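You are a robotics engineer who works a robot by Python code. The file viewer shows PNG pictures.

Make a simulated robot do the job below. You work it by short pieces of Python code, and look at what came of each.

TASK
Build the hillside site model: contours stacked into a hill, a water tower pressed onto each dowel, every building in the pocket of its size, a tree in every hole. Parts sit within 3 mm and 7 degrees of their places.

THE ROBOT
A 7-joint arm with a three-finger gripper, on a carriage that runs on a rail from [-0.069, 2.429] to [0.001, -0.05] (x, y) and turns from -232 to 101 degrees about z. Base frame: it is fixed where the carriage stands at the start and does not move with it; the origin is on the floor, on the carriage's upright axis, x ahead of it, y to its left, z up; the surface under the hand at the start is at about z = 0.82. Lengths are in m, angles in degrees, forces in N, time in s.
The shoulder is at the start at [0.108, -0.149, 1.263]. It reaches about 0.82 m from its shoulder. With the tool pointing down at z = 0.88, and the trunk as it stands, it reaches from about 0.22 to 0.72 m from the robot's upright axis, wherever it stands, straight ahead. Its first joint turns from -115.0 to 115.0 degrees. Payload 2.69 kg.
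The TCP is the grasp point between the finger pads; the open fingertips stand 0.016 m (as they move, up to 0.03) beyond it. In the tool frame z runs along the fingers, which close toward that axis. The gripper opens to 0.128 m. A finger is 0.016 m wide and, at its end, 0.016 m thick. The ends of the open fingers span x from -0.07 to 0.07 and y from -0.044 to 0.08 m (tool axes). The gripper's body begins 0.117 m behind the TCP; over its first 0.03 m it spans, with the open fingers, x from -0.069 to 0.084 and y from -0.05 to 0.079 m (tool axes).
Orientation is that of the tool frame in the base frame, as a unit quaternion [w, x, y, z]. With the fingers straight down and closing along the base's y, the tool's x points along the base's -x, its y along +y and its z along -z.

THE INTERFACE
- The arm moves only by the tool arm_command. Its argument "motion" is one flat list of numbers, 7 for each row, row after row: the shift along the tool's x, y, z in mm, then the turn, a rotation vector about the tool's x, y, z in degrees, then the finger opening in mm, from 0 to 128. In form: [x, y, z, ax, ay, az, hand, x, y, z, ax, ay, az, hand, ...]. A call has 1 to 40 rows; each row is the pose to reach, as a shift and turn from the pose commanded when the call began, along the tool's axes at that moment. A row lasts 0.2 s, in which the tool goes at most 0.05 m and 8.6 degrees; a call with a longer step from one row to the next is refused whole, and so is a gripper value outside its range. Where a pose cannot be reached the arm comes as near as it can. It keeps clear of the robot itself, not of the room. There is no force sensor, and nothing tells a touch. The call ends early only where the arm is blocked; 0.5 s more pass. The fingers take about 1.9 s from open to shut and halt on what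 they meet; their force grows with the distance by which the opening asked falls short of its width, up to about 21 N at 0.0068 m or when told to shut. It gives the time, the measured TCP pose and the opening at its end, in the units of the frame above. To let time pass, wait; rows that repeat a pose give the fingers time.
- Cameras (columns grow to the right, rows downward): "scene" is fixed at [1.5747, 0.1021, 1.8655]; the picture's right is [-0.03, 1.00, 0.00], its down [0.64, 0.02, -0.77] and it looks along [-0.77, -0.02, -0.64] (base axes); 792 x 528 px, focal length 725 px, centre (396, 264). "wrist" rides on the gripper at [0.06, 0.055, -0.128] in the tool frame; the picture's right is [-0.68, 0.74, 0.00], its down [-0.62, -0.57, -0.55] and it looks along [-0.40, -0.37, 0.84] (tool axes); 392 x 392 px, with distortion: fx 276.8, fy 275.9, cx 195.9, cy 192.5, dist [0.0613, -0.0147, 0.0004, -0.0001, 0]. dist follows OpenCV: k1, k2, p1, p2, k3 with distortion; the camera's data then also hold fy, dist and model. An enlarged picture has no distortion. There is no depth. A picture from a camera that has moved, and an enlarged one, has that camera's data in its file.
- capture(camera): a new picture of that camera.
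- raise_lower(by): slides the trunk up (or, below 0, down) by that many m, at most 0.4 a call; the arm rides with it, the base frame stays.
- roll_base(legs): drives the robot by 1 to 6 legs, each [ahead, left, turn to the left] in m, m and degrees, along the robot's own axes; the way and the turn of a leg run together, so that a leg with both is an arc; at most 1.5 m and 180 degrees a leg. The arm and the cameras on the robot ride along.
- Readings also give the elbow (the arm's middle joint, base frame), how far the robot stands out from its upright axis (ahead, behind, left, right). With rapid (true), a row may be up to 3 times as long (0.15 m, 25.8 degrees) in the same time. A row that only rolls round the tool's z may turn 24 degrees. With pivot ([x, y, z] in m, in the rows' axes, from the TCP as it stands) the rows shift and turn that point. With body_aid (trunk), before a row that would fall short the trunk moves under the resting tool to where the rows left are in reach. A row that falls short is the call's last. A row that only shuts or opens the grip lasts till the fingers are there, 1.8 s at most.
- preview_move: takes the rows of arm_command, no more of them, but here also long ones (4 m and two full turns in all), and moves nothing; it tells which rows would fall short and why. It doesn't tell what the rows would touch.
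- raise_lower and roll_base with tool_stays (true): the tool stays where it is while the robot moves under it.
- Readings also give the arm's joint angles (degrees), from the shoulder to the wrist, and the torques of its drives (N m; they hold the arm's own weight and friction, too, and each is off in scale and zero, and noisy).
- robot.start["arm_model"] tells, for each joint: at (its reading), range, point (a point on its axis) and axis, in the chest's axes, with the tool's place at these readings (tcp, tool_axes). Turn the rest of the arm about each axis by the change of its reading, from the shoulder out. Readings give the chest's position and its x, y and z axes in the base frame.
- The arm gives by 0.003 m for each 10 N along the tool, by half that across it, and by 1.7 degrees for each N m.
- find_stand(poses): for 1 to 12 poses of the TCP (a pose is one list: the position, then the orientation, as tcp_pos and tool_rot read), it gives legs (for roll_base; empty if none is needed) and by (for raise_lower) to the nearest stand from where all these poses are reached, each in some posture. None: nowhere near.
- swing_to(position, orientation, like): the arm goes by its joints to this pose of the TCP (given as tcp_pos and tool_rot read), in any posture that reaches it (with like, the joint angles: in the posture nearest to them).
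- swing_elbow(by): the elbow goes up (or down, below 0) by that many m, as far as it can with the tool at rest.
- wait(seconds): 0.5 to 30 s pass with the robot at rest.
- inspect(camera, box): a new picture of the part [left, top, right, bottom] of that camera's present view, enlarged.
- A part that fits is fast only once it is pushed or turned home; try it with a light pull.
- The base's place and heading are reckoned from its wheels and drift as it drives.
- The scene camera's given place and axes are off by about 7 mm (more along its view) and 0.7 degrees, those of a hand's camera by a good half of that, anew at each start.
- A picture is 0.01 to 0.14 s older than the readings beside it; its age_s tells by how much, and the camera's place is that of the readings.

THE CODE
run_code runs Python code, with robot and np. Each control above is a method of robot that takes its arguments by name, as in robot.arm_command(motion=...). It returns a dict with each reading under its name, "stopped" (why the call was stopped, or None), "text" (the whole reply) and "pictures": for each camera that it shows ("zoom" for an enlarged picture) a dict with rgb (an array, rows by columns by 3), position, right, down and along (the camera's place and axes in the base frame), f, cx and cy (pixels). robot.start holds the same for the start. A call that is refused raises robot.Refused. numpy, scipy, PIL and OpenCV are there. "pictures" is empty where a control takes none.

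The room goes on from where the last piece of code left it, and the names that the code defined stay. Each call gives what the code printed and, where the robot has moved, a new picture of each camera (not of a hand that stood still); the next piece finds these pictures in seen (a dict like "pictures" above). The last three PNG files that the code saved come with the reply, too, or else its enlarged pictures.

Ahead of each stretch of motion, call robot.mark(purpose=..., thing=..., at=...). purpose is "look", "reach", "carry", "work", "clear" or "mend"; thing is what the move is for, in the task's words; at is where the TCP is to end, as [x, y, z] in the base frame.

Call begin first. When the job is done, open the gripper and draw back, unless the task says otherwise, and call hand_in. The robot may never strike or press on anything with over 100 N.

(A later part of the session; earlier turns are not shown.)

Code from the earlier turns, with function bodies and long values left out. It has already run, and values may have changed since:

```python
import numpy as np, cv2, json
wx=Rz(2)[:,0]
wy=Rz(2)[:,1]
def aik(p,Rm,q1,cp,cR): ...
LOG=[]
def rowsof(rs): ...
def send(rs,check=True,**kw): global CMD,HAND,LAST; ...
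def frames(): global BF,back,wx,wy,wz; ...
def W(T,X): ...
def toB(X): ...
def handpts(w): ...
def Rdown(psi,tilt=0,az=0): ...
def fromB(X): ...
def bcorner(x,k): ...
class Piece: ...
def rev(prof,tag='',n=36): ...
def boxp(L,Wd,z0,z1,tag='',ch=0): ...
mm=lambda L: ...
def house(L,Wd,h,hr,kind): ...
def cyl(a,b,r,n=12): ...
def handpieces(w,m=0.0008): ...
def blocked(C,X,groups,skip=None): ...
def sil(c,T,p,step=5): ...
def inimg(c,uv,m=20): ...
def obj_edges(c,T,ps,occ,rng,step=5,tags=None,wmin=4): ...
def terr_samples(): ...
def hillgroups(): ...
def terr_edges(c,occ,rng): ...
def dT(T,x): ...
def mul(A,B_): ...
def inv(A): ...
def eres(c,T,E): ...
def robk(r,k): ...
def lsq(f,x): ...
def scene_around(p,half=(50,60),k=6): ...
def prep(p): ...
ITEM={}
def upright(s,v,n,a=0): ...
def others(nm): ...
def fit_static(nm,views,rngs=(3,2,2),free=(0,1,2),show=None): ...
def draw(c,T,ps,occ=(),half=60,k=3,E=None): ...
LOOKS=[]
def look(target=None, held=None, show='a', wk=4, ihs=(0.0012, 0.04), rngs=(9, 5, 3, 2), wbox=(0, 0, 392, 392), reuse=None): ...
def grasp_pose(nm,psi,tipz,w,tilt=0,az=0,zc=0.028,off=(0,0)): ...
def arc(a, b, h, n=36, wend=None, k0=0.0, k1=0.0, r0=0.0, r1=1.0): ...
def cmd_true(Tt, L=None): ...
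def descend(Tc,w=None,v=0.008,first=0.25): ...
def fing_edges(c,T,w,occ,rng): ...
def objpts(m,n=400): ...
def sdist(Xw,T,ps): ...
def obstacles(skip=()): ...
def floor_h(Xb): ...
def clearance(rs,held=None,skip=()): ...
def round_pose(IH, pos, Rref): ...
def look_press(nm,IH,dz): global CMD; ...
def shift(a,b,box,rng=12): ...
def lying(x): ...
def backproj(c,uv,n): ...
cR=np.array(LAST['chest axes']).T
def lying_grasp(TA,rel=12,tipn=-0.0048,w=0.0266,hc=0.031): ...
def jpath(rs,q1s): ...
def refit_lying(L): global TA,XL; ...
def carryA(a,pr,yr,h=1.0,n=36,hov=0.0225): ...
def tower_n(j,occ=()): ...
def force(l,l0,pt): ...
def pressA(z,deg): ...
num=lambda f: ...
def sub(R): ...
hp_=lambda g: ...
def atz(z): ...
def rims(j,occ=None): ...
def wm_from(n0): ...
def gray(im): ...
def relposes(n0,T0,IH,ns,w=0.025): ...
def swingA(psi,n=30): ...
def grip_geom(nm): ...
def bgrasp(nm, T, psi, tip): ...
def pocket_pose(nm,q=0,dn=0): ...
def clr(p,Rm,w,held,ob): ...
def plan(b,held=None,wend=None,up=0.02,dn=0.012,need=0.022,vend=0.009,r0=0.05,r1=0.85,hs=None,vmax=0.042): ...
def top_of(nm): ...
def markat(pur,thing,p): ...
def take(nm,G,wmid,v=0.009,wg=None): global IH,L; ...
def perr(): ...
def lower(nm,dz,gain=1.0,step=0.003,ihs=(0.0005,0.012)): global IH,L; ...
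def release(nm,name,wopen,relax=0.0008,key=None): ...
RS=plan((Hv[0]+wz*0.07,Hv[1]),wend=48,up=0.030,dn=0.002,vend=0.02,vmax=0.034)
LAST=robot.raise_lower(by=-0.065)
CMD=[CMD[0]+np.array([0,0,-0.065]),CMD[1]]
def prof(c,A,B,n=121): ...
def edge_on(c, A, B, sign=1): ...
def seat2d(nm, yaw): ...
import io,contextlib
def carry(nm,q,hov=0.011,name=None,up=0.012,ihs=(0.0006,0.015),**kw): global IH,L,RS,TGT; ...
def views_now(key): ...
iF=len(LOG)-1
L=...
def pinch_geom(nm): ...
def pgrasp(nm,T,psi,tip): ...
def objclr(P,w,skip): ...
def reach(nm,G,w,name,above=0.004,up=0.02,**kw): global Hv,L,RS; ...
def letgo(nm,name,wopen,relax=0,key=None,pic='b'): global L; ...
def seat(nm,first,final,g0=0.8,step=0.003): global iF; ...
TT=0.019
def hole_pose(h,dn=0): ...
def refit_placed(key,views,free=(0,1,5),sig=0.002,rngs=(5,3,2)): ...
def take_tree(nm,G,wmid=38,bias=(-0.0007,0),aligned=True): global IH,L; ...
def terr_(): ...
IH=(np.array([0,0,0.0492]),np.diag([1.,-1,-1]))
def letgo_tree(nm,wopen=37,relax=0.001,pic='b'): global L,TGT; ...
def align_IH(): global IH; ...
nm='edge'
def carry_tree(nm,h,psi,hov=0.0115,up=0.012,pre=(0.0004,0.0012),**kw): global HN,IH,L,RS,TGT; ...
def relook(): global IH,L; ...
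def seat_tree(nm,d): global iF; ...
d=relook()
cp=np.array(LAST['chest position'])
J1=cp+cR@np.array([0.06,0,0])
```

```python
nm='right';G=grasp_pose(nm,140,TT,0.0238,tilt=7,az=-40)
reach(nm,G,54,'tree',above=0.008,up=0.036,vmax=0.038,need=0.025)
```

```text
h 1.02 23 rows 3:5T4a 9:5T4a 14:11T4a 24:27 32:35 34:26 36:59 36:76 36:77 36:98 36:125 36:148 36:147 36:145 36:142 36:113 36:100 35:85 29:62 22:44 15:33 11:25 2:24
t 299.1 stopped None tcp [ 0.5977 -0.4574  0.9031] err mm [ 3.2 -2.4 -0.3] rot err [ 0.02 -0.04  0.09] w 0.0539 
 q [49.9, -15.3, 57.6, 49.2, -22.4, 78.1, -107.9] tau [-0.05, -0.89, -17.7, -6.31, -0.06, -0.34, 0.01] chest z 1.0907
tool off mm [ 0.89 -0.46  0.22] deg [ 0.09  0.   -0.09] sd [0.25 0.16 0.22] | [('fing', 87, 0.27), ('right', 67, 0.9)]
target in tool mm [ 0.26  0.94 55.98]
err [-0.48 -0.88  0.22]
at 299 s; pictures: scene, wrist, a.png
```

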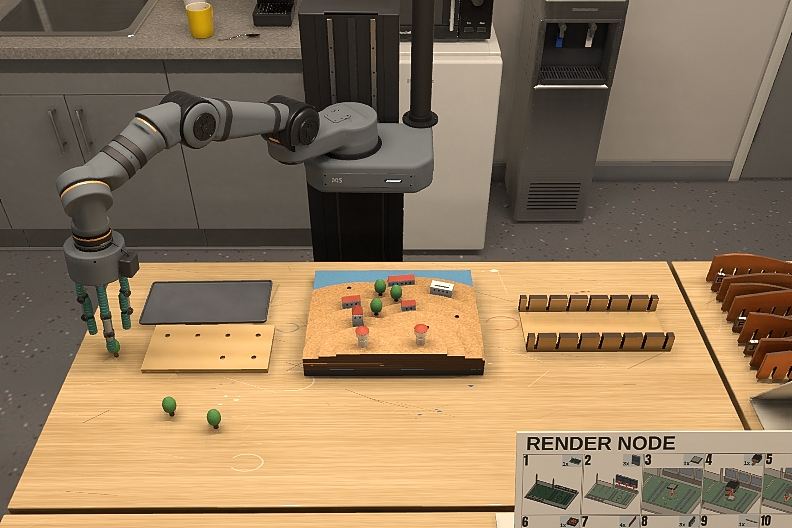

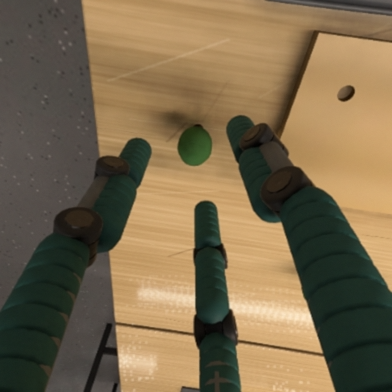

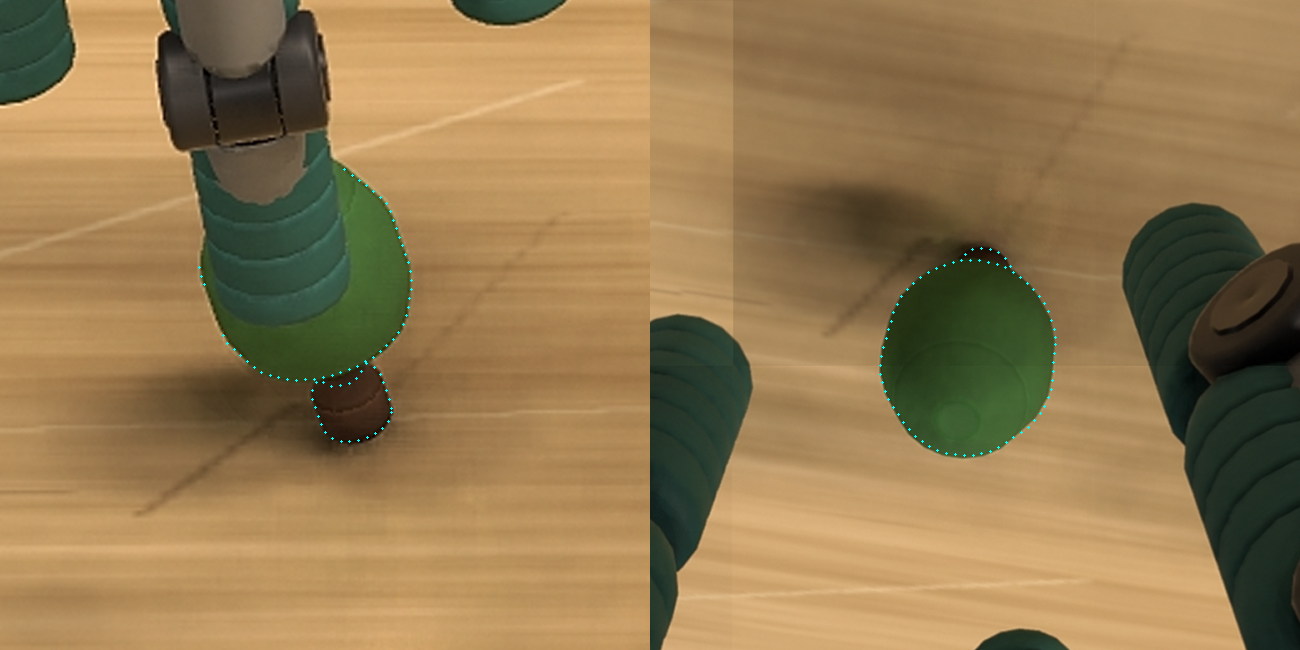

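```python
take_tree(nm,G,wmid=42,bias=(0,0))
def fit_tilted():
    global L,IH
    I1=mul(inv(L['T']),ITEM[nm][1]);cen=np.r_[0,0,W(I1,[0,0,0.028])[0][2]];best=None
    for f in (0,0.33,0.66,1):
        ax=(1-f)*np.array([0,0,-1.])+f*I1[1][:,2];ax/=np.linalg.norm(ax);xx=np.cross([0,-1,0],ax);xx/=np.linalg.norm(xx);Rm=np.stack([xx,np.cross(ax,xx),ax],1)
        with contextlib.redirect_stdout(io.StringIO()): Lk=look(held=(nm,(cen-ax*0.028,Rm)),ihs=(0.0005,0.04),s_from=0,reuse=L,show=None,rngs=(7,5,3,2))
        n=sum(len(e[3][0]) for e in Lk['E'] if e[0].startswith('held'));print(f,n,'lean in hand',np.degrees(Lk['IH'][1][:2,2]).round(1),'foot',np.round(Lk['IH'][0]*1000,1))
        if best is None or n>best[0]:best=(n,Lk['IH'])
    L=look(held=(nm,best[1]),ihs=(0.0005,0.02),s_from=0,reuse=L,rngs=(4,3,2));IH=L['IH']
fit_tilted()
```

```text
6 rows
t 301.1 stopped None tcp [ 0.6009 -0.458   0.8701] err mm [ 4.  -0.9  1.2] rot err [-0.44  0.06 -0.13] w 0.0418 
 q [52.5, -19.0, 61.1, 50.5, -21.0, 72.1, -104.4] tau [0.05, -0.6, -17.62, -6.32, -0.14, -0.22, -0.07] chest z 1.0919
tool off mm [0.43 0.62 0.86] deg [-0.05 -0.04 -0.09] sd [0.17 0.12 0.18] | [('fing', 103, 0.26), ('right', 79, 1.17)]
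target in tool mm [ 0.52 -0.89 22.07]
err [1.09 0.43 0.64] [-0.15 -0.05 -0.  ]
t 303.0 stopped None tcp [ 0.6004 -0.4589  0.8695] err mm [ 3.2 -1.1  0.5] rot err [-0.44  0.06 -0.13] w 0.0237 
 q [52.4, -18.7, 61.3, 50.0, -21.1, 72.4, -104.7] tau [0.5, -0.75, -17.89, -5.99, -0.14, -0.23, -0.04] chest z 1.0919
tool off mm [-0.49  0.14  0.38] deg [ 0.01  0.01 -0.  ] sd [0.7  0.41 0.74] | [('fing', 72, 0.22), ('held_s', 38, 0.28), ('held_w', 68, 0.92)]
in hand d mm [-0.34 -0.26 -0.76] deg [-4.26 -0.79 -0.  ] sd [0.18 0.2  0.37] [0.69 0.66 0.11]
part at [-542.64   54.67  -18.84] lean s,v [2.45 1.59] yaw 140.01
foot in tool [ 0.    1.6  49.23]
0 107 lean in hand [-0.6 -5. ] foot [-0.   1.9 49.1]
0.33 107 lean in hand [-0.6 -5.1] foot [-0.1  2.  49.1]
0.66 108 lean in hand [-0.6 -5.2] foot [-0.1  2.1 49.1]
1 108 lean in hand [-0.6 -5.3] foot [-0.1  2.1 49.1]
tool off mm [-0.44  0.17  0.32] deg [ 0.01  0.   -0.  ] sd [0.7  0.41 0.74] | [('fing', 72, 0.25), ('held_s', 37, 0.25), ('held_w', 70, 0.43)]
in hand d mm [ 0.01 -0.   -0.07] deg [-0.01  0.01 -0.  ] sd [0.17 0.17 0.34] [0.44 0.53 0.11]
part at [-542.26   54.94  -18.72] lean s,v [1.66 1.01] yaw 140.07
at 303 s; pictures: scene, wrist, a.png
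```

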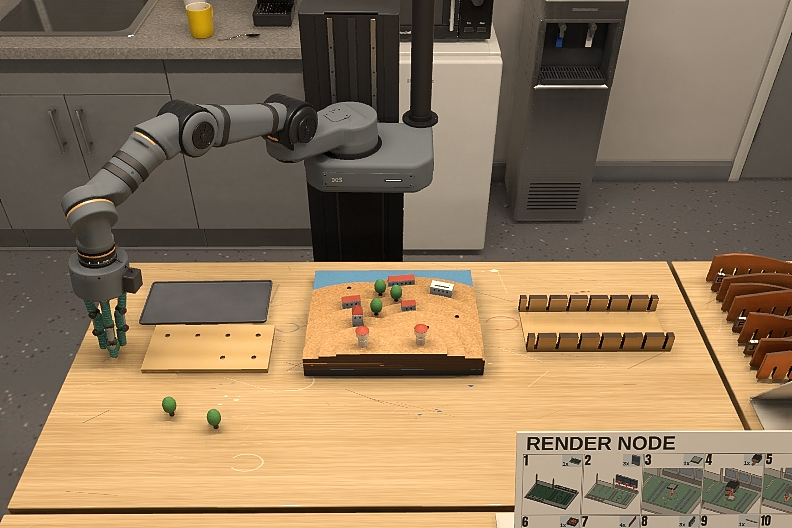

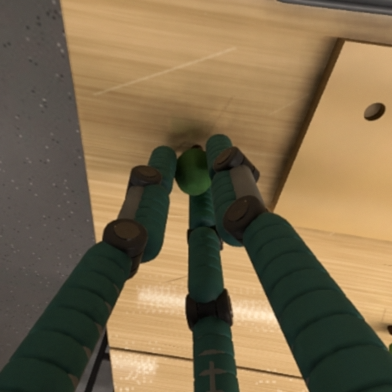

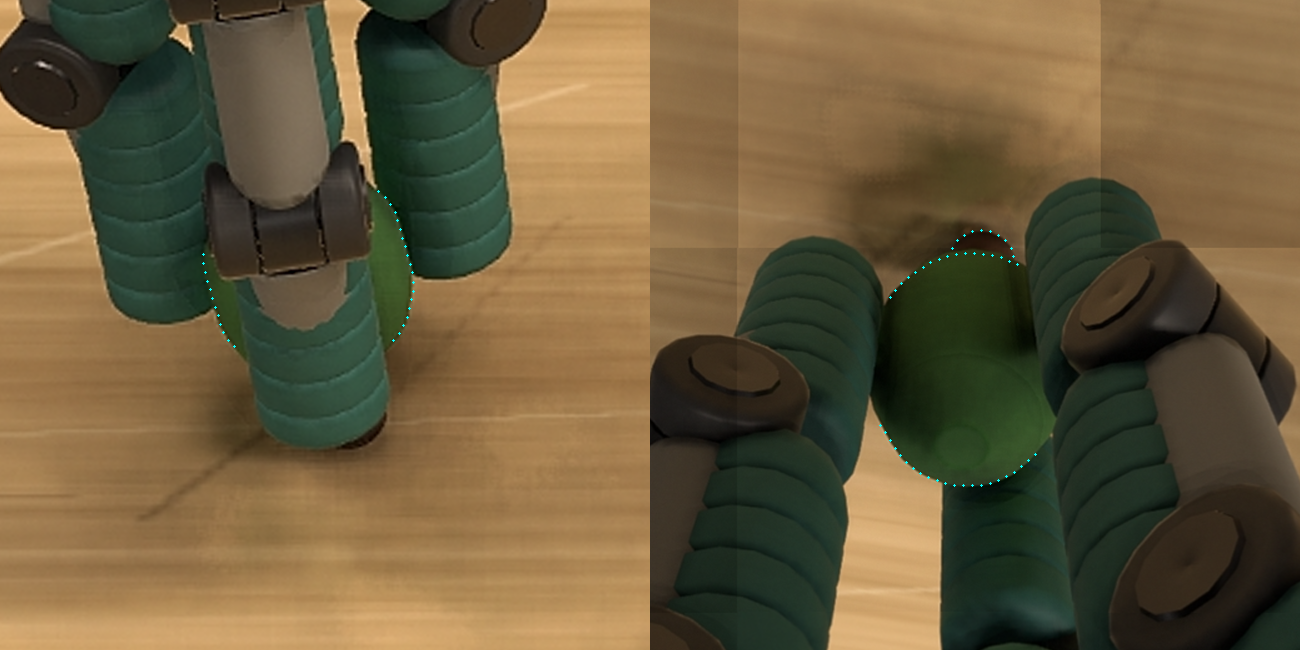

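```python
def refit_held():
    global L,IH
    for k in range(2):
        with contextlib.redirect_stdout(io.StringIO()): L=look(held=(nm,IH),ihs=(0.0005,0.04),s_from=0,reuse=L,show=None,rngs=(8,5,3,2));IH=L['IH']
    L=look(held=(nm,IH),ihs=(0.0005,0.02),s_from=0,reuse=L,rngs=(3,2));IH=L['IH'];print('lean in hand',np.degrees(IH[1][:2,2]).round(1),'foot',np.round(IH[0]*1000,2));return terr_()
d=carry_tree(nm,'T1',165,dn=0.02);d=refit_held()
```

```text
h 0.936 20 rows 2:3floor 12:15floor 23:37 32:51 35:45 36:48 36:50 36:51 36:52 36:60 36:60 36:64 36:64 36:38 32:28 26:30 20:30 14:15floor 7:7floor 2:5floor
t 307.4 stopped None tcp [ 0.4185 -0.0187  0.9005] err mm [ 4.3 -1.3 -0.1] rot err [-0.13 -0.22  0.03] w 0.0237 
 q [49.4, -81.1, 15.8, 131.7, -15.7, 32.9, -46.8] tau [0.17, -0.29, -9.01, -4.56, -0.09, -0.16, -0.11] chest z 1.0902
tool off mm [-0.22  0.62 -0.05] deg [-0.04 -0.22 -0.03] sd [0.24 0.17 0.27] | [('fing', 18, 0.22), ('terr', 14, 0.15), ('P5', 65, 0.51), ('P4', 19, 0.33), ('P1', 158, 0.58), ('P3', 33, 0.54), ('T4a', 20, 0.39), ('held_s', 59, 0.37), ('held_w', 69, 0.76)]
in hand d mm [-0.07  0.04  0.08] deg [-0.18  0.49 -0.  ] sd [0.15 0.15 0.27] [0.43 0.38 0.11]
part at [-93.8  226.02  11.37] lean s,v [-0.48  0.17] yaw 165.0
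foot in tool [-0.35  2.18 49.09]
foot vs hole [-0.31  0.45 11.37]
tool off mm [-0.23  0.59 -0.  ] deg [-0.05 -0.21 -0.02] sd [0.24 0.17 0.27] | [('fing', 18, 0.21), ('terr', 14, 0.14), ('P5', 65, 0.42), ('P4', 19, 0.3), ('P1', 158, 0.61), ('P3', 33, 0.6), ('T4a', 20, 0.4), ('held_s', 58, 0.4), ('held_w', 69, 0.78)]
in hand d mm [-0.01 -0.    0.  ] deg [ 0.   -0.01 -0.  ] sd [0.15 0.15 0.27] [0.49 0.44 0.11]
part at [-93.69 226.01  11.36] lean s,v [-0.8   0.14] yaw 165.0
lean in hand [ 0.2 -5.5] foot [-0.49  2.2  49.15]
foot vs hole [-0.2   0.45 11.36]
at 307 s; pictures: scene, wrist, a.png
```

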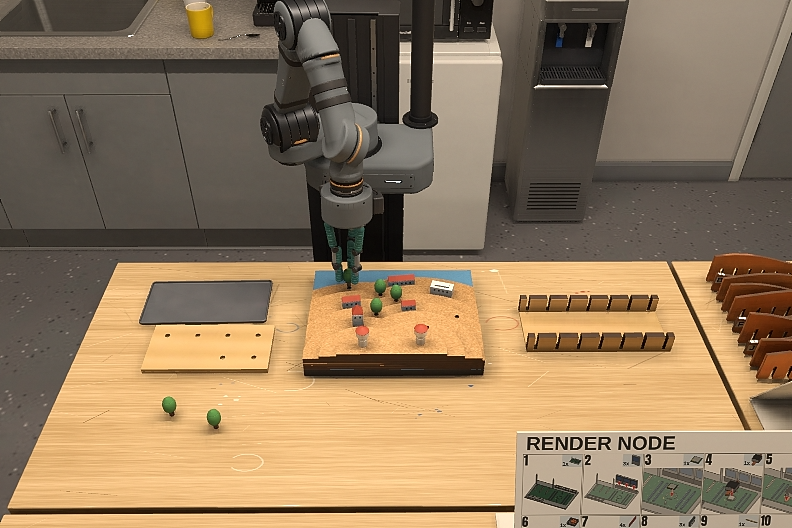

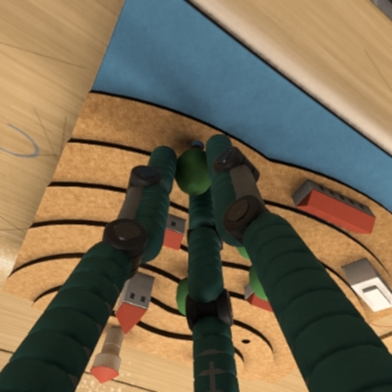

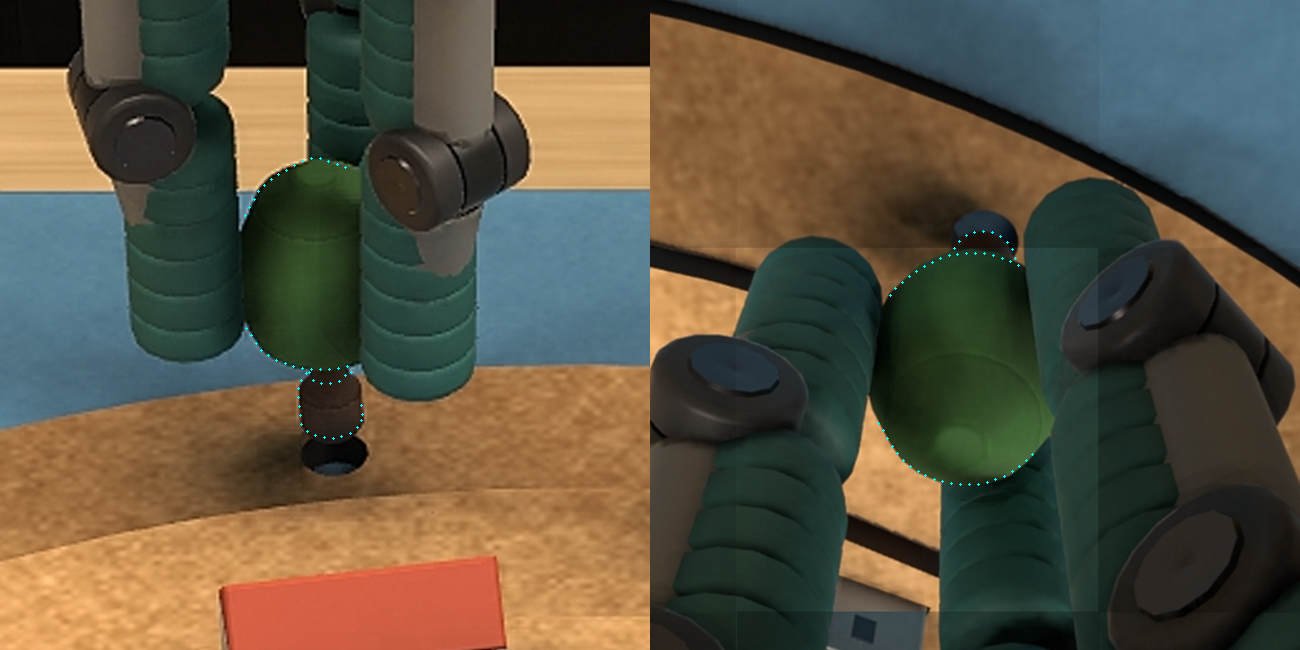

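```python
if seat_tree(nm,d): ok=letgo_tree(nm,wopen=42,relax=0.0006)
```

```text
t 308.2 stopped None tcp [ 0.416  -0.0171  0.8958] err mm [ 1.3 -0.5 -1. ] rot err [-0.3  -0.31 -0.03] w 0.0237 
 q [48.9, -81.6, 16.6, 131.9, -17.4, 32.4, -44.1] tau [0.91, -0.95, -9.33, -3.91, -0.16, -0.24, -0.08] chest z 1.0902
tool off mm [-1.02  1.13  0.02] deg [-0.04 -0.25  0.07] sd [0.21 0.17 0.23] | [('fing', 23, 0.27), ('terr', 13, 0.41), ('P5', 64, 0.2), ('P4', 23, 0.2), ('P1', 161, 0.48), ('P3', 32, 0.59), ('T3', 6, 0.81), ('T2', 1, 0.35), ('T4a', 26, 0.69), ('held_s', 57, 0.34), ('held_w', 69, 0.81)]
in hand d mm [ 0.05  0.02 -0.05] deg [ 0.   -0.02 -0.  ] sd [0.13 0.13 0.21] [0.16 0.16 0.11]
part at [-92.99 226.38   7.57] lean s,v [-0.07  0.05] yaw 165.12
vs target: along,across,up [-0.28 -0.92  7.57] rot [0.03 0.08 0.1 ]
foot vs hole [0.5  0.82 7.57]
t 308.7 stopped None tcp [ 0.4189 -0.0191  0.8954] err mm [ 3.5 -2.2 -0.4] rot err [-0.24 -0.35  0.04] w 0.0237 
 q [49.0, -81.1, 17.0, 131.6, -17.1, 32.4, -44.7] tau [0.12, -0.77, -9.54, -4.03, -0.25, -0.11, 0.0] chest z 1.0902
tool off mm [0.27 0.35 0.03] deg [-0.01 -0.27  0.  ] sd [0.21 0.17 0.22] | [('fing', 28, 0.22), ('terr', 13, 0.24), ('P5', 69, 0.14), ('P4', 20, 0.19), ('P1', 162, 0.78), ('P3', 30, 0.48), ('T4a', 21, 0.57), ('held_s', 57, 0.42), ('held_w', 67, 0.65)]
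in hand d mm [-0.01 -0.04 -0.03] deg [ 0.03 -0.   -0.  ] sd [0.14 0.13 0.21] [0.16 0.16 0.11]
part at [-94.18 224.42   6.65] lean s,v [-0.03  0.06] yaw 164.98
vs target: along,across,up [0.37 1.28 6.65] rot [ 0.05  0.05 -0.05]
foot vs hole [-0.68 -1.14  6.65]
t 309.5 stopped None tcp [ 0.4176 -0.0188  0.8943] err mm [ 3.  -2.4 -1.2] rot err [-0.25  0.02 -0.  ] w 0.0237 
 q [48.8, -81.0, 17.0, 131.5, -16.8, 32.7, -45.3] tau [-0.12, -0.45, -8.8, -3.98, -0.13, -0.1, -0.02] chest z 1.0902
tool off mm [-0.17 -0.05 -0.07] deg [-0.01 -0.09  0.04] sd [0.22 0.17 0.22] | [('fing', 26, 0.19), ('terr', 13, 0.35), ('P5', 67, 0.17), ('P4', 22, 0.27), ('P1', 163, 0.64), ('P3', 33, 0.7), ('T4a', 24, 0.61), ('held_s', 54, 0.44), ('held_w', 71, 0.74)]
in hand d mm [0.01 0.04 0.02] deg [-0.01  0.   -0.  ] sd [0.14 0.13 0.21] [0.17 0.16 0.11]
part at [-94.08 225.88   6.27] lean s,v [-0.03 -0.18] yaw 165.05
vs target: along,across,up [ 0.64 -0.15  6.27] rot [-0.18 -0.02  0.02]
foot vs hole [-0.58  0.31  6.27]
t 310.3 stopped None tcp [ 0.4174 -0.0175  0.8904] err mm [ 2.7 -1.5  1.8] rot err [-0.21 -0.28  0.02] w 0.0237 
 q [49.0, -81.5, 18.1, 132.0, -17.5, 30.6, -43.1] tau [0.51, -1.01, -7.54, -3.41, -0.13, -0.45, -0.07] chest z 1.0895
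tool off mm [-0.11  0.3   1.26] deg [-0.06 -0.22  0.02] sd [0.2  0.17 0.22] | [('fing', 32, 0.3), ('terr', 13, 0.26), ('P5', 68, 0.15), ('P4', 25, 0.18), ('P1', 166, 0.45), ('P3', 35, 0.58), ('T3', 10, 0.39), ('T2', 8, 0.63), ('T4a', 26, 0.67), ('held_s', 44, 0.45), ('held_w', 56, 0.87)]
in hand d mm [ 0.06  0.06 -0.09] deg [-0.01 -0.01 -0.  ] sd [0.15 0.14 0.21] [0.17 0.17 0.11]
part at [-93.47 225.6    0.71] lean s,v [0.06 0.05] yaw 165.01
vs target: along,across,up [-0.01 -0.04  0.71] rot [ 0.06 -0.05 -0.01]
foot vs hole [0.02 0.03 0.71]
force [5.1 6.9]
t 311.1 stopped None tcp [ 0.4185 -0.0162  0.8872] err mm [ 3.8 -0.2 -2. ] rot err [-0.21 -0.28  0.02] w 0.0414 
 q [48.9, -81.6, 18.3, 132.0, -17.5, 30.3, -42.7] tau [0.53, -0.74, -9.53, -3.71, -0.15, -0.2, -0.05] chest z 1.0901
T1 [-93.49 225.56   0.87] yaw 0.0 lean [ 0.4 -1.1] [(92, 0.48), (163, 0.45)]
lean 1.2 dz 0.87
at 311 s; pictures: scene, wrist, a.png, b.png
```

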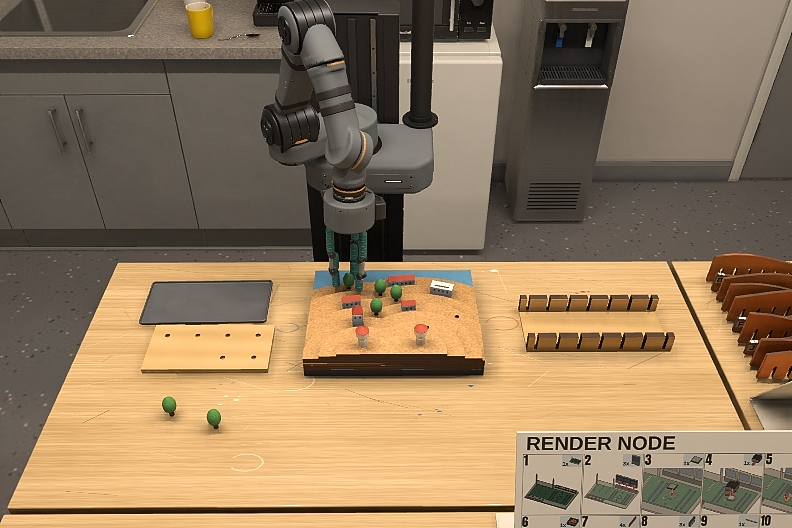

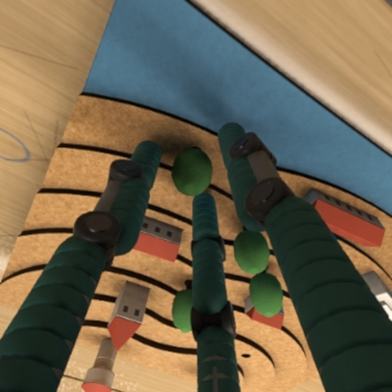

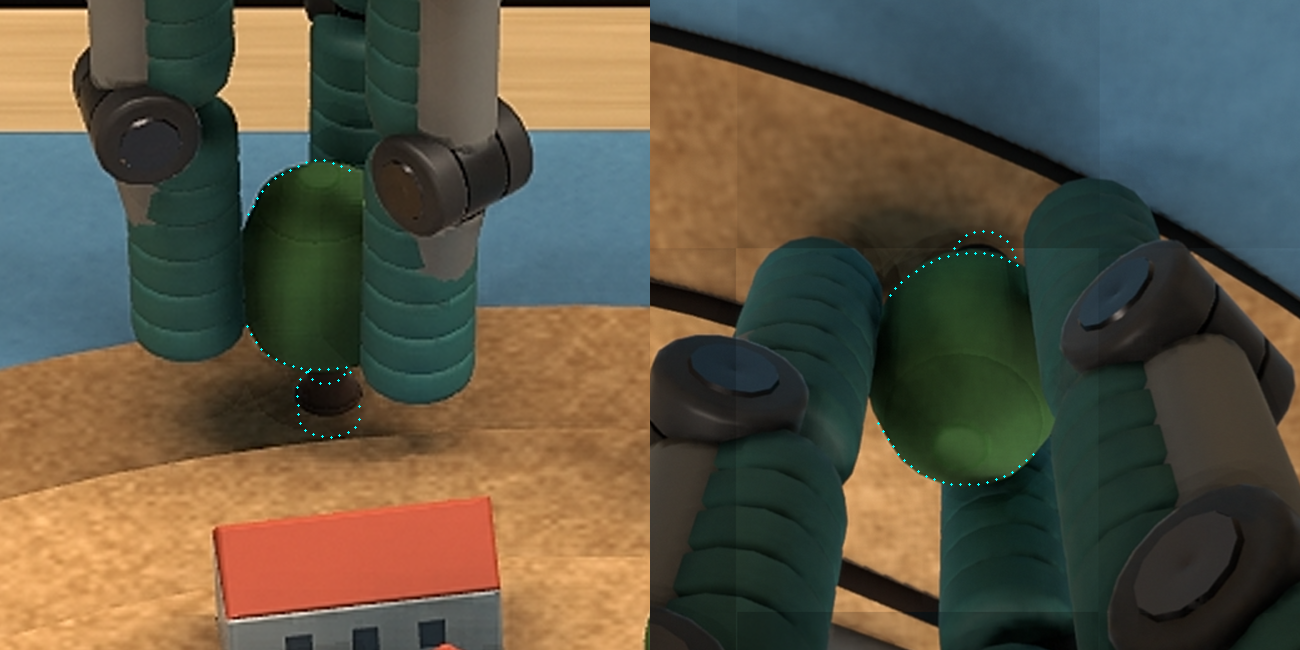

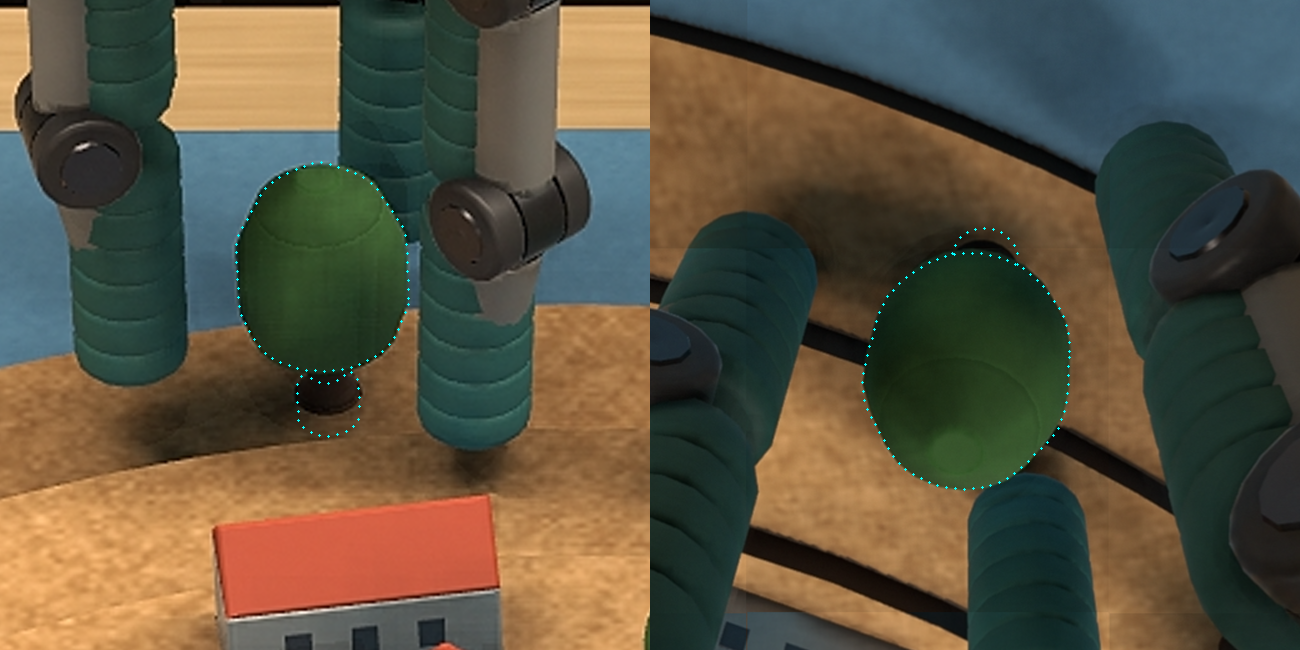

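```python
nm='far2';G=grasp_pose(nm,163,0.0185,0.0238,tilt=14,az=-17)
reach(nm,G,56,'tree',above=0.012,up=0.028,vmax=0.036,need=0.026)
_=clearance([(G[0]-G[1][:,2]*d,G[1],w) for d,w in ((0.03,53),(0.02,50),(0.01,47),(0,44))])
```

```text
h 0.963 18 rows 4:7T1 11:8T1 18:17T1 27:25 35:30 35:29 35:39 35:56 35:68 35:81 35:91 35:87 35:76 31:58 25:47 18:36 12:28 2:27
t 315.1 stopped None tcp [ 0.7555 -0.227   0.9081] err mm [ 2.7 -2.2  2. ] rot err [-0.15 -0.14 -0.12] w 0.0567 
 q [30.0, -19.2, 60.0, 44.4, -21.5, 72.4, -104.7] tau [0.51, -1.49, -18.35, -6.06, -0.04, -0.52, 0.0] chest z 1.0901
tool off mm [0.15 0.63 1.83] deg [-0.01 -0.18 -0.03] sd [0.18 0.13 0.23] | [('fing', 74, 0.42), ('far1', 88, 0.87), ('far2', 66, 0.73)]
target in tool mm [ 0.68  0.61 61.33]
err [ 0.63 -0.17  1.83]
hand-obj [20, (15, 'far2'), (11, 'far2'), (9, 'far2')]
hand-floor [39, 29, 20, 10]
at 315 s; pictures: scene, wrist, a.png
```

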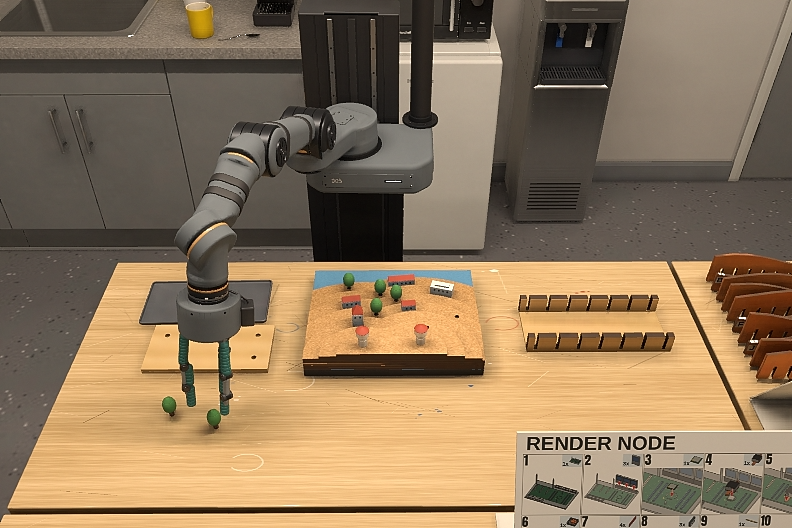

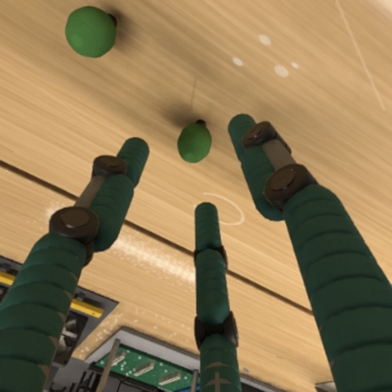

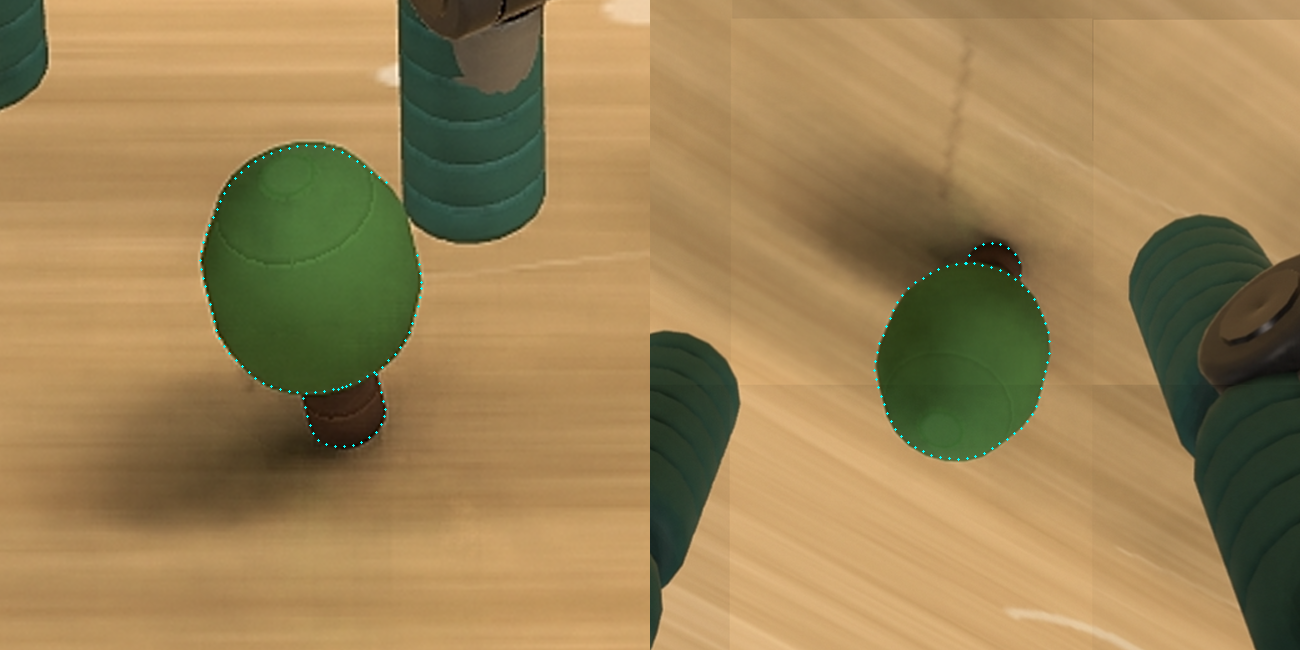

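```python
take_tree(nm,G,wmid=43,bias=(0,0));fit_tilted()
```

```text
7 rows
t 317.1 stopped None tcp [ 0.7639 -0.2304  0.8682] err mm [ 2.2 -2.6  1.5] rot err [ 0.13 -0.1  -0.19] w 0.0425 
 q [28.9, -17.5, 65.8, 41.5, -20.1, 69.0, -104.0] tau [-0.06, -0.59, -18.51, -6.37, -0.15, -0.43, -0.07] chest z 1.0901
tool off mm [-0.2   0.25  1.65] deg [ 0.13 -0.14 -0.05] sd [0.13 0.11 0.19] | [('fing', 69, 0.32), ('far1', 111, 1.35), ('far2', 80, 0.76)]
target in tool mm [-0.41 -0.3  20.69]
err [-0.37  0.36 -0.18] [ 0.14  0.03 -0.02]
t 318.9 stopped None tcp [ 0.7641 -0.2303  0.868 ] err mm [ 2.4 -2.5  1.3] rot err [ 0.13 -0.1  -0.19] w 0.0236 
 q [28.8, -17.4, 65.9, 41.4, -20.2, 69.0, -104.0] tau [0.25, -0.77, -18.6, -6.4, -0.16, -0.43, -0.05] chest z 1.0901
tool off mm [-0.25  0.57  0.96] deg [ 0.09 -0.04  0.05] sd [0.26 0.17 0.42] | [('fing', 59, 0.33), ('far1', 110, 1.02), ('held_s', 50, 0.66), ('held_w', 36, 0.82)]
in hand d mm [-0.11 -0.27 -0.69] deg [-1.33  0.6   0.  ] sd [0.15 0.28 0.29] [0.81 0.72 0.11]
part at [-316.74 -123.72  -18.9 ] lean s,v [ 2.98 12.06] yaw 163.21
foot in tool [-0.37  0.31 47.99]
0 93 lean in hand [ 0.8 -4.2] foot [-0.4  1.  47.5]
0.33 90 lean in hand [ 2.  -9.5] foot [-1.   4.  47.2]
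0.66 111 lean in hand [ -0.1 -13.1] foot [ 0.2  6.1 46.8]
1 109 lean in hand [ -0.4 -14.2] foot [ 0.5  6.8 46.6]
tool off mm [0.13 0.34 0.4 ] deg [ 0.05 -0.06  0.02] sd [0.24 0.16 0.41] | [('fing', 41, 0.14), ('far1', 115, 1.02), ('held_s', 43, 0.45), ('held_w', 66, 0.59)]
in hand d mm [ 0.12  0.23 -0.32] deg [-0.65 -0.2  -0.  ] sd [0.13 0.18 0.27] [0.61 0.48 0.11]
part at [-315.89 -117.64  -19.45] lean s,v [ 0.2  -0.11] yaw 163.04
at 319 s; pictures: scene, wrist, a.png
```

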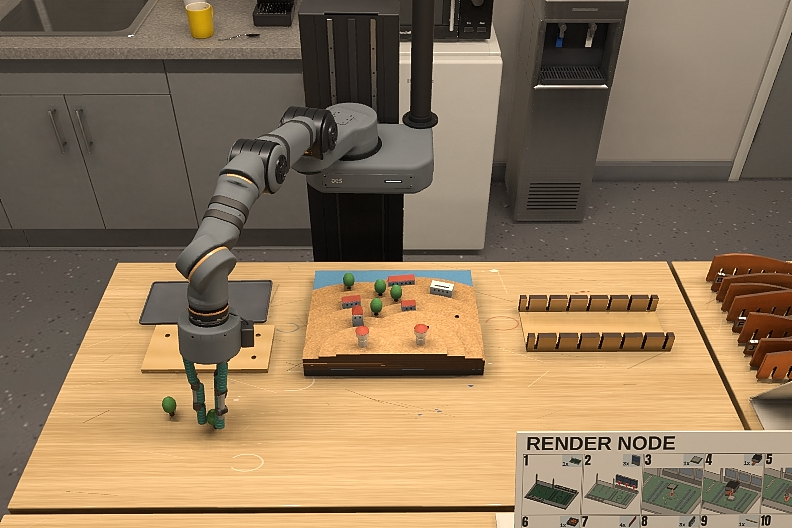

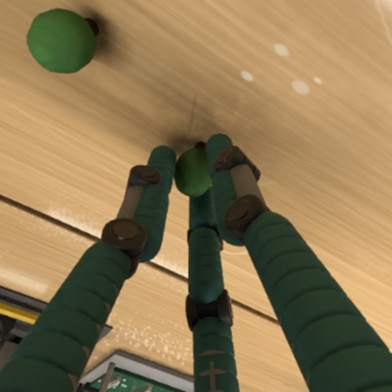

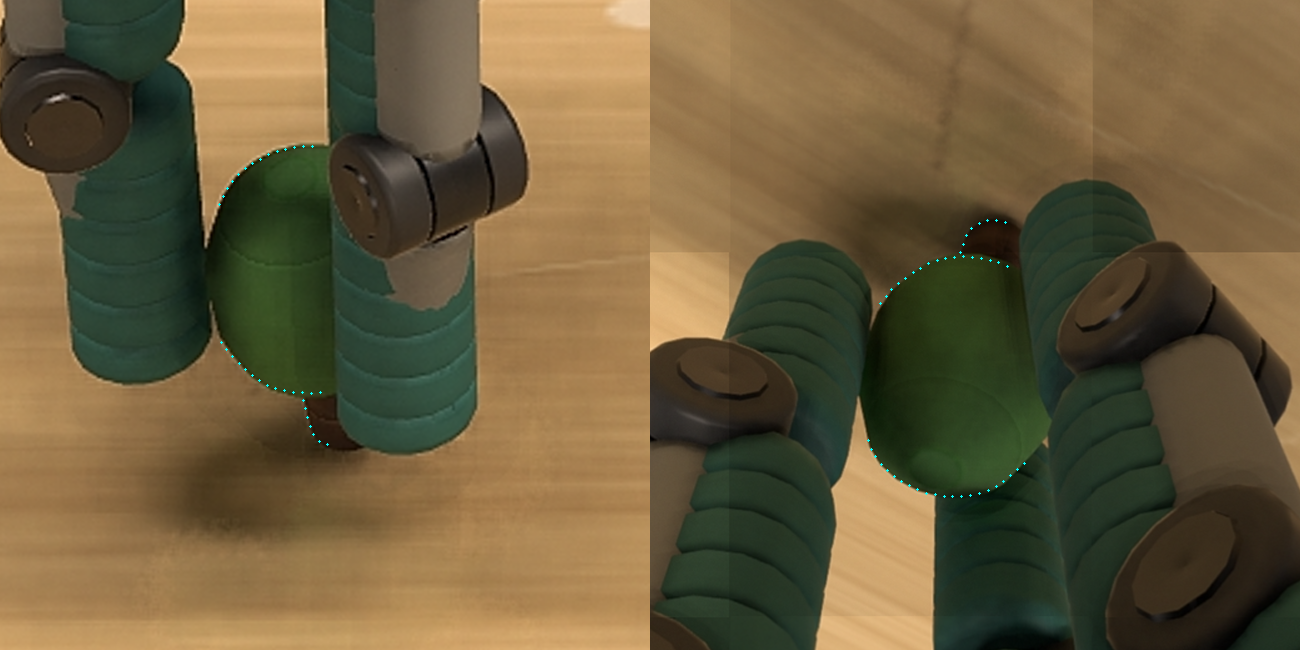

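```python
for psi in (155,163,171):
    P=round_pose(IH,hole_pose('T6')[0],Rdown(psi));X=toB(W(P,handpts(0.04)))
    print(psi,objclr(P,0.024,(nm,)),objclr(P,0.04,(nm,)),'floor',round((X[:,2]-floor_h(X)).min()*1000,1))
d=carry_tree(nm,'T6',163,dn=0.04,pre=(0.0003,0.0008),need=0.026);d=refit_held()
```

```text
155 [(np.float64(7.1), 'towerB'), (np.float64(26.8), 'd2')] [(np.float64(6.8), 'towerB'), (np.float64(25.6), 'd2')] floor 6.5
163 [(np.float64(8.5), 'towerB'), (np.float64(29.5), 'd2')] [(np.float64(8.8), 'towerB'), (np.float64(27.1), 'towerA')] floor 6.8
171 [(np.float64(7.2), 'towerB'), (np.float64(27.0), 'd2')] [(np.float64(6.9), 'towerB'), (np.float64(25.8), 'd2')] floor 6.8
h 1.014 21 rows 2:2floor 13:16floor 28:44 36:79 36:105 37:122 37:128 37:93 37:77 37:53 37:42 37:34 37:41 37:39 35:33 28:30 22:18towerB 16:11towerB 10:6towerB 6:7floor 2:5floor
t 323.4 stopped None tcp [0.5602 0.1455 0.9266] err mm [ 2.9 -0.3 -2.2] rot err [-0.03 -0.12  0.14] w 0.0236 
 q [24.9, -67.1, 33.0, 94.7, -30.5, 53.1, -35.4] tau [0.79, -1.27, -14.19, -5.31, -0.46, -0.35, -0.03] chest z 1.0922
tool off mm [-0.03  1.21 -0.84] deg [0.01 0.   0.02] sd [0.19 0.16 0.32] | [('fing', 46, 0.18), ('terr', 13, 0.26), ('P5', 14, 0.29), ('P4', 96, 0.12), ('held_s', 59, 0.48), ('held_w', 62, 0.54)]
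in hand d mm [-0.04 -0.08  0.14] deg [-0.22  0.12 -0.  ] sd [0.13 0.17 0.28] [0.49 0.39 0.11]
part at [64.44 76.51 40.54] lean s,v [-0.18 -0.17] yaw 163.04
foot in tool [ 0.34  6.65 46.54]
foot vs hole [ 0.5   0.25 10.54]
tool off mm [-0.1  1.2 -0.7] deg [-0.01 -0.04  0.02] sd [0.19 0.17 0.32] | [('fing', 52, 0.21), ('terr', 13, 0.38), ('P5', 15, 0.42), ('P4', 96, 0.11), ('held_s', 59, 0.59), ('held_w', 62, 0.57)]
in hand d mm [-0.02 -0.03  0.05] deg [ 0.01  0.   -0.  ] sd [0.13 0.17 0.28] [0.6  0.44 0.11]
part at [64.48 76.38 40.47] lean s,v [-0.26 -0.18] yaw 163.04
lean in hand [ -0.1 -14.1] foot [ 0.24  6.56 46.78]
foot vs hole [ 0.54  0.12 10.47]
at 323 s; pictures: scene, wrist, a.png
```

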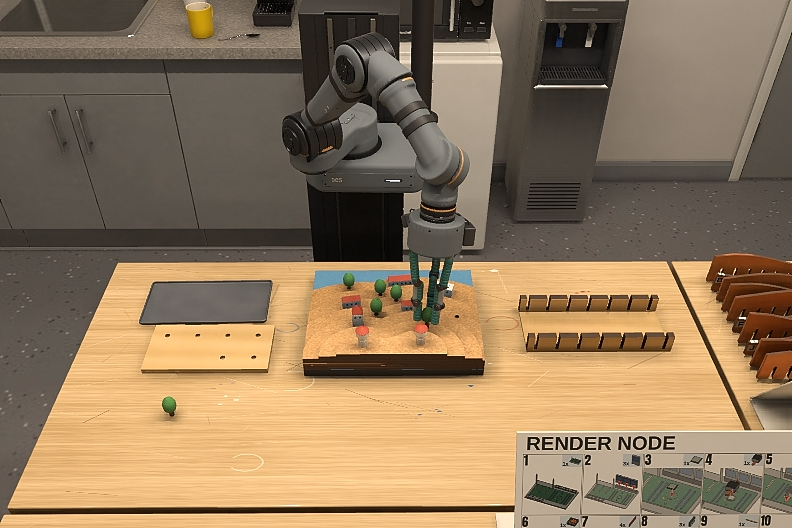

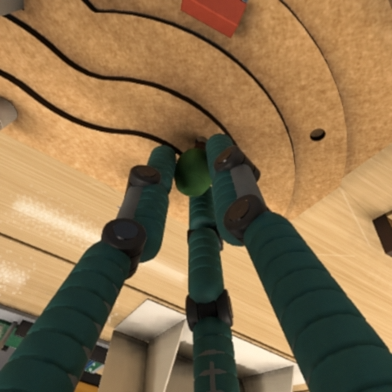

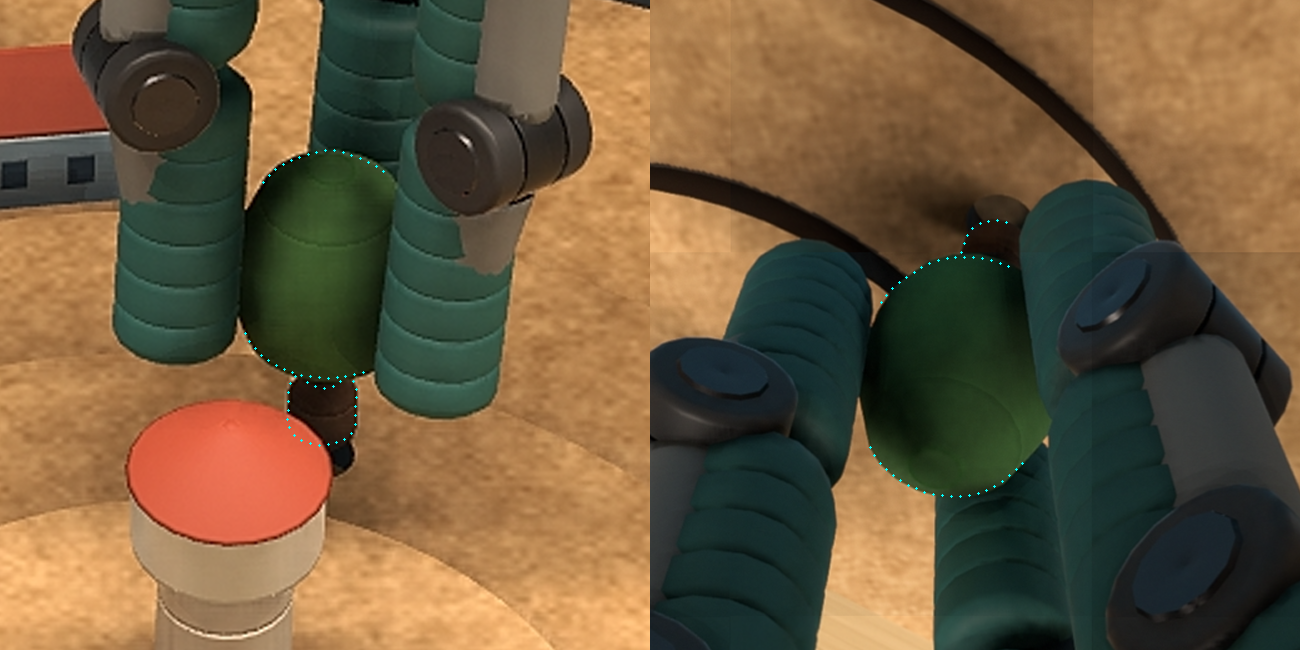

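```python
def seat_tree(nm,d):
    global iF
    iF=len(LOG)-1;ih=(0.0003,0.003)
    for lev,g in ((0.0070,0.8),(0.0064,0.55),(0.0063,0.55)):
        if lev!=0.0070 and np.linalg.norm(d[:2])<0.00095:break
        lower(nm,lev,gain=g if np.linalg.norm(d[:2])>0.0006 else 0,ihs=ih);d=terr_()
    e=np.linalg.norm(d[:2])
    if e>0.001: print('off');return False
    lower(nm,-0.0005,gain=0.5 if e>0.0005 else 0,ihs=ih);d=terr_()
    print('force',force(LOG[-1][1],LOG[iF][1],L['To'][0])[0][:2]);return d[2]<0.0018
if seat_tree(nm,d): ok=letgo_tree(nm,wopen=42,relax=0.0006)
```

```text
t 324.2 stopped None tcp [0.5609 0.1458 0.9238] err mm [ 3.6 -0.  -1.5] rot err [-0.05 -0.11  0.3 ] w 0.0236 
 q [24.9, -67.0, 33.6, 94.6, -30.5, 52.5, -35.1] tau [0.67, -1.27, -13.92, -5.25, -0.43, -0.37, -0.02] chest z 1.0922
tool off mm [ 1.05  2.14 -0.85] deg [ 0.01 -0.1   0.07] sd [0.16 0.17 0.27] | [('fing', 50, 0.15), ('terr', 13, 0.45), ('P5', 11, 0.24), ('P4', 94, 0.1), ('held_s', 57, 0.61), ('held_w', 56, 0.44)]
in hand d mm [-0.08 -0.05  0.04] deg [ 0.01  0.02 -0.  ] sd [0.13 0.15 0.21] [0.17 0.16 0.11]
part at [65.47 75.06 36.8 ] lean s,v [-0.3 -0.1] yaw 163.09
vs target: along,across,up [-1.81  0.7   6.8 ] rot [-0.19  0.25  0.07]
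foot vs hole [ 1.53 -1.2   6.8 ]
t 325.0 stopped None tcp [0.5613 0.1455 0.9237] err mm [ 4.7  0.4 -1.2] rot err [-0.23 -0.17  0.31] w 0.0236 
 q [24.7, -66.9, 33.6, 94.6, -31.0, 52.9, -35.0] tau [0.35, -0.16, -13.61, -5.62, -0.47, -0.23, -0.01] chest z 1.0922
tool off mm [ 1.57  1.53 -0.49] deg [-0.04 -0.08  0.12] sd [0.16 0.17 0.27] | [('fing', 51, 0.17), ('terr', 12, 0.6), ('P5', 14, 0.17), ('P4', 98, 0.17), ('held_s', 54, 0.62), ('held_w', 57, 0.55)]
in hand d mm [ 0.02 -0.02  0.05] deg [-0.01 -0.   -0.  ] sd [0.12 0.14 0.21] [0.17 0.16 0.11]
part at [63.94 75.22 36.7 ] lean s,v [-0.08 -0.08] yaw 163.1
vs target: along,across,up [-0.3   0.99  6.7 ] rot [-0.1   0.05  0.08]
foot vs hole [-0.   -1.04  6.7 ]
t 325.7 stopped None tcp [0.5599 0.1437 0.9242] err mm [ 3.9 -1.4 -0.3] rot err [-0.42 -0.17  0.16] w 0.0236 
 q [24.8, -67.1, 33.5, 94.8, -31.1, 52.8, -34.8] tau [-0.07, -0.33, -13.53, -5.59, -0.32, -0.2, -0.07] chest z 1.0922
tool off mm [1.23 0.59 0.08] deg [-0.12 -0.11  0.15] sd [0.16 0.17 0.27] | [('fing', 51, 0.18), ('terr', 12, 0.97), ('P5', 15, 0.44), ('P4', 104, 0.22), ('T4a', 3, 1.93), ('held_s', 53, 0.57), ('held_w', 61, 0.53)]
in hand d mm [ 0.01  0.03 -0.05] deg [-0. -0. -0.] sd [0.12 0.14 0.21] [0.17 0.16 0.11]
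part at [62.94 76.17 36.91] lean s,v [ 0.04 -0.01] yaw 163.08
vs target: along,across,up [0.93 0.37 6.91] rot [ 0.   -0.05  0.06]
foot vs hole [-1.   -0.08  6.91]
t 326.4 stopped None tcp [0.5584 0.1438 0.9183] err mm [ 2.5 -1.8  1.2] rot err [-0.28 -0.2   0.12] w 0.0236 
 q [25.1, -67.5, 34.2, 95.3, -31.1, 51.5, -33.6] tau [0.3, -1.09, -12.14, -4.36, -0.34, -0.34, 0.01] chest z 1.0923
tool off mm [0.52 0.98 1.18] deg [-0.16 -0.05  0.2 ] sd [0.15 0.14 0.26] | [('fing', 48, 0.16), ('terr', 12, 0.51), ('P5', 10, 0.11), ('P4', 113, 0.18), ('T4a', 14, 1.51), ('held_s', 35, 0.42), ('held_w', 52, 0.53)]
in hand d mm [ 0.01  0.08 -0.16] deg [-0.   -0.01 -0.  ] sd [0.13 0.14 0.21] [0.17 0.17 0.11]
part at [63.85 77.08 30.73] lean s,v [ 0.06 -0.07] yaw 163.1
vs target: along,across,up [ 0.32 -0.76  0.73] rot [-0.05 -0.08  0.08]
foot vs hole [-0.09  0.82  0.73]
force [4.7 3.9]
t 327.2 stopped None tcp [0.5586 0.1443 0.9161] err mm [ 2.7 -1.3 -1.6] rot err [-0.28 -0.2   0.12] w 0.0414 
 q [25.2, -67.7, 34.3, 95.5, -31.1, 51.1, -33.3] tau [0.27, -0.88, -13.94, -5.28, -0.42, -0.31, -0.04] chest z 1.0922
T6 [63.94 76.26 30.91] yaw -0.0 lean [0.  0.5] [(85, 0.47), (159, 0.61)]
lean 0.5 dz 0.91
at 327 s; pictures: scene, wrist, a.png, b.png
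```

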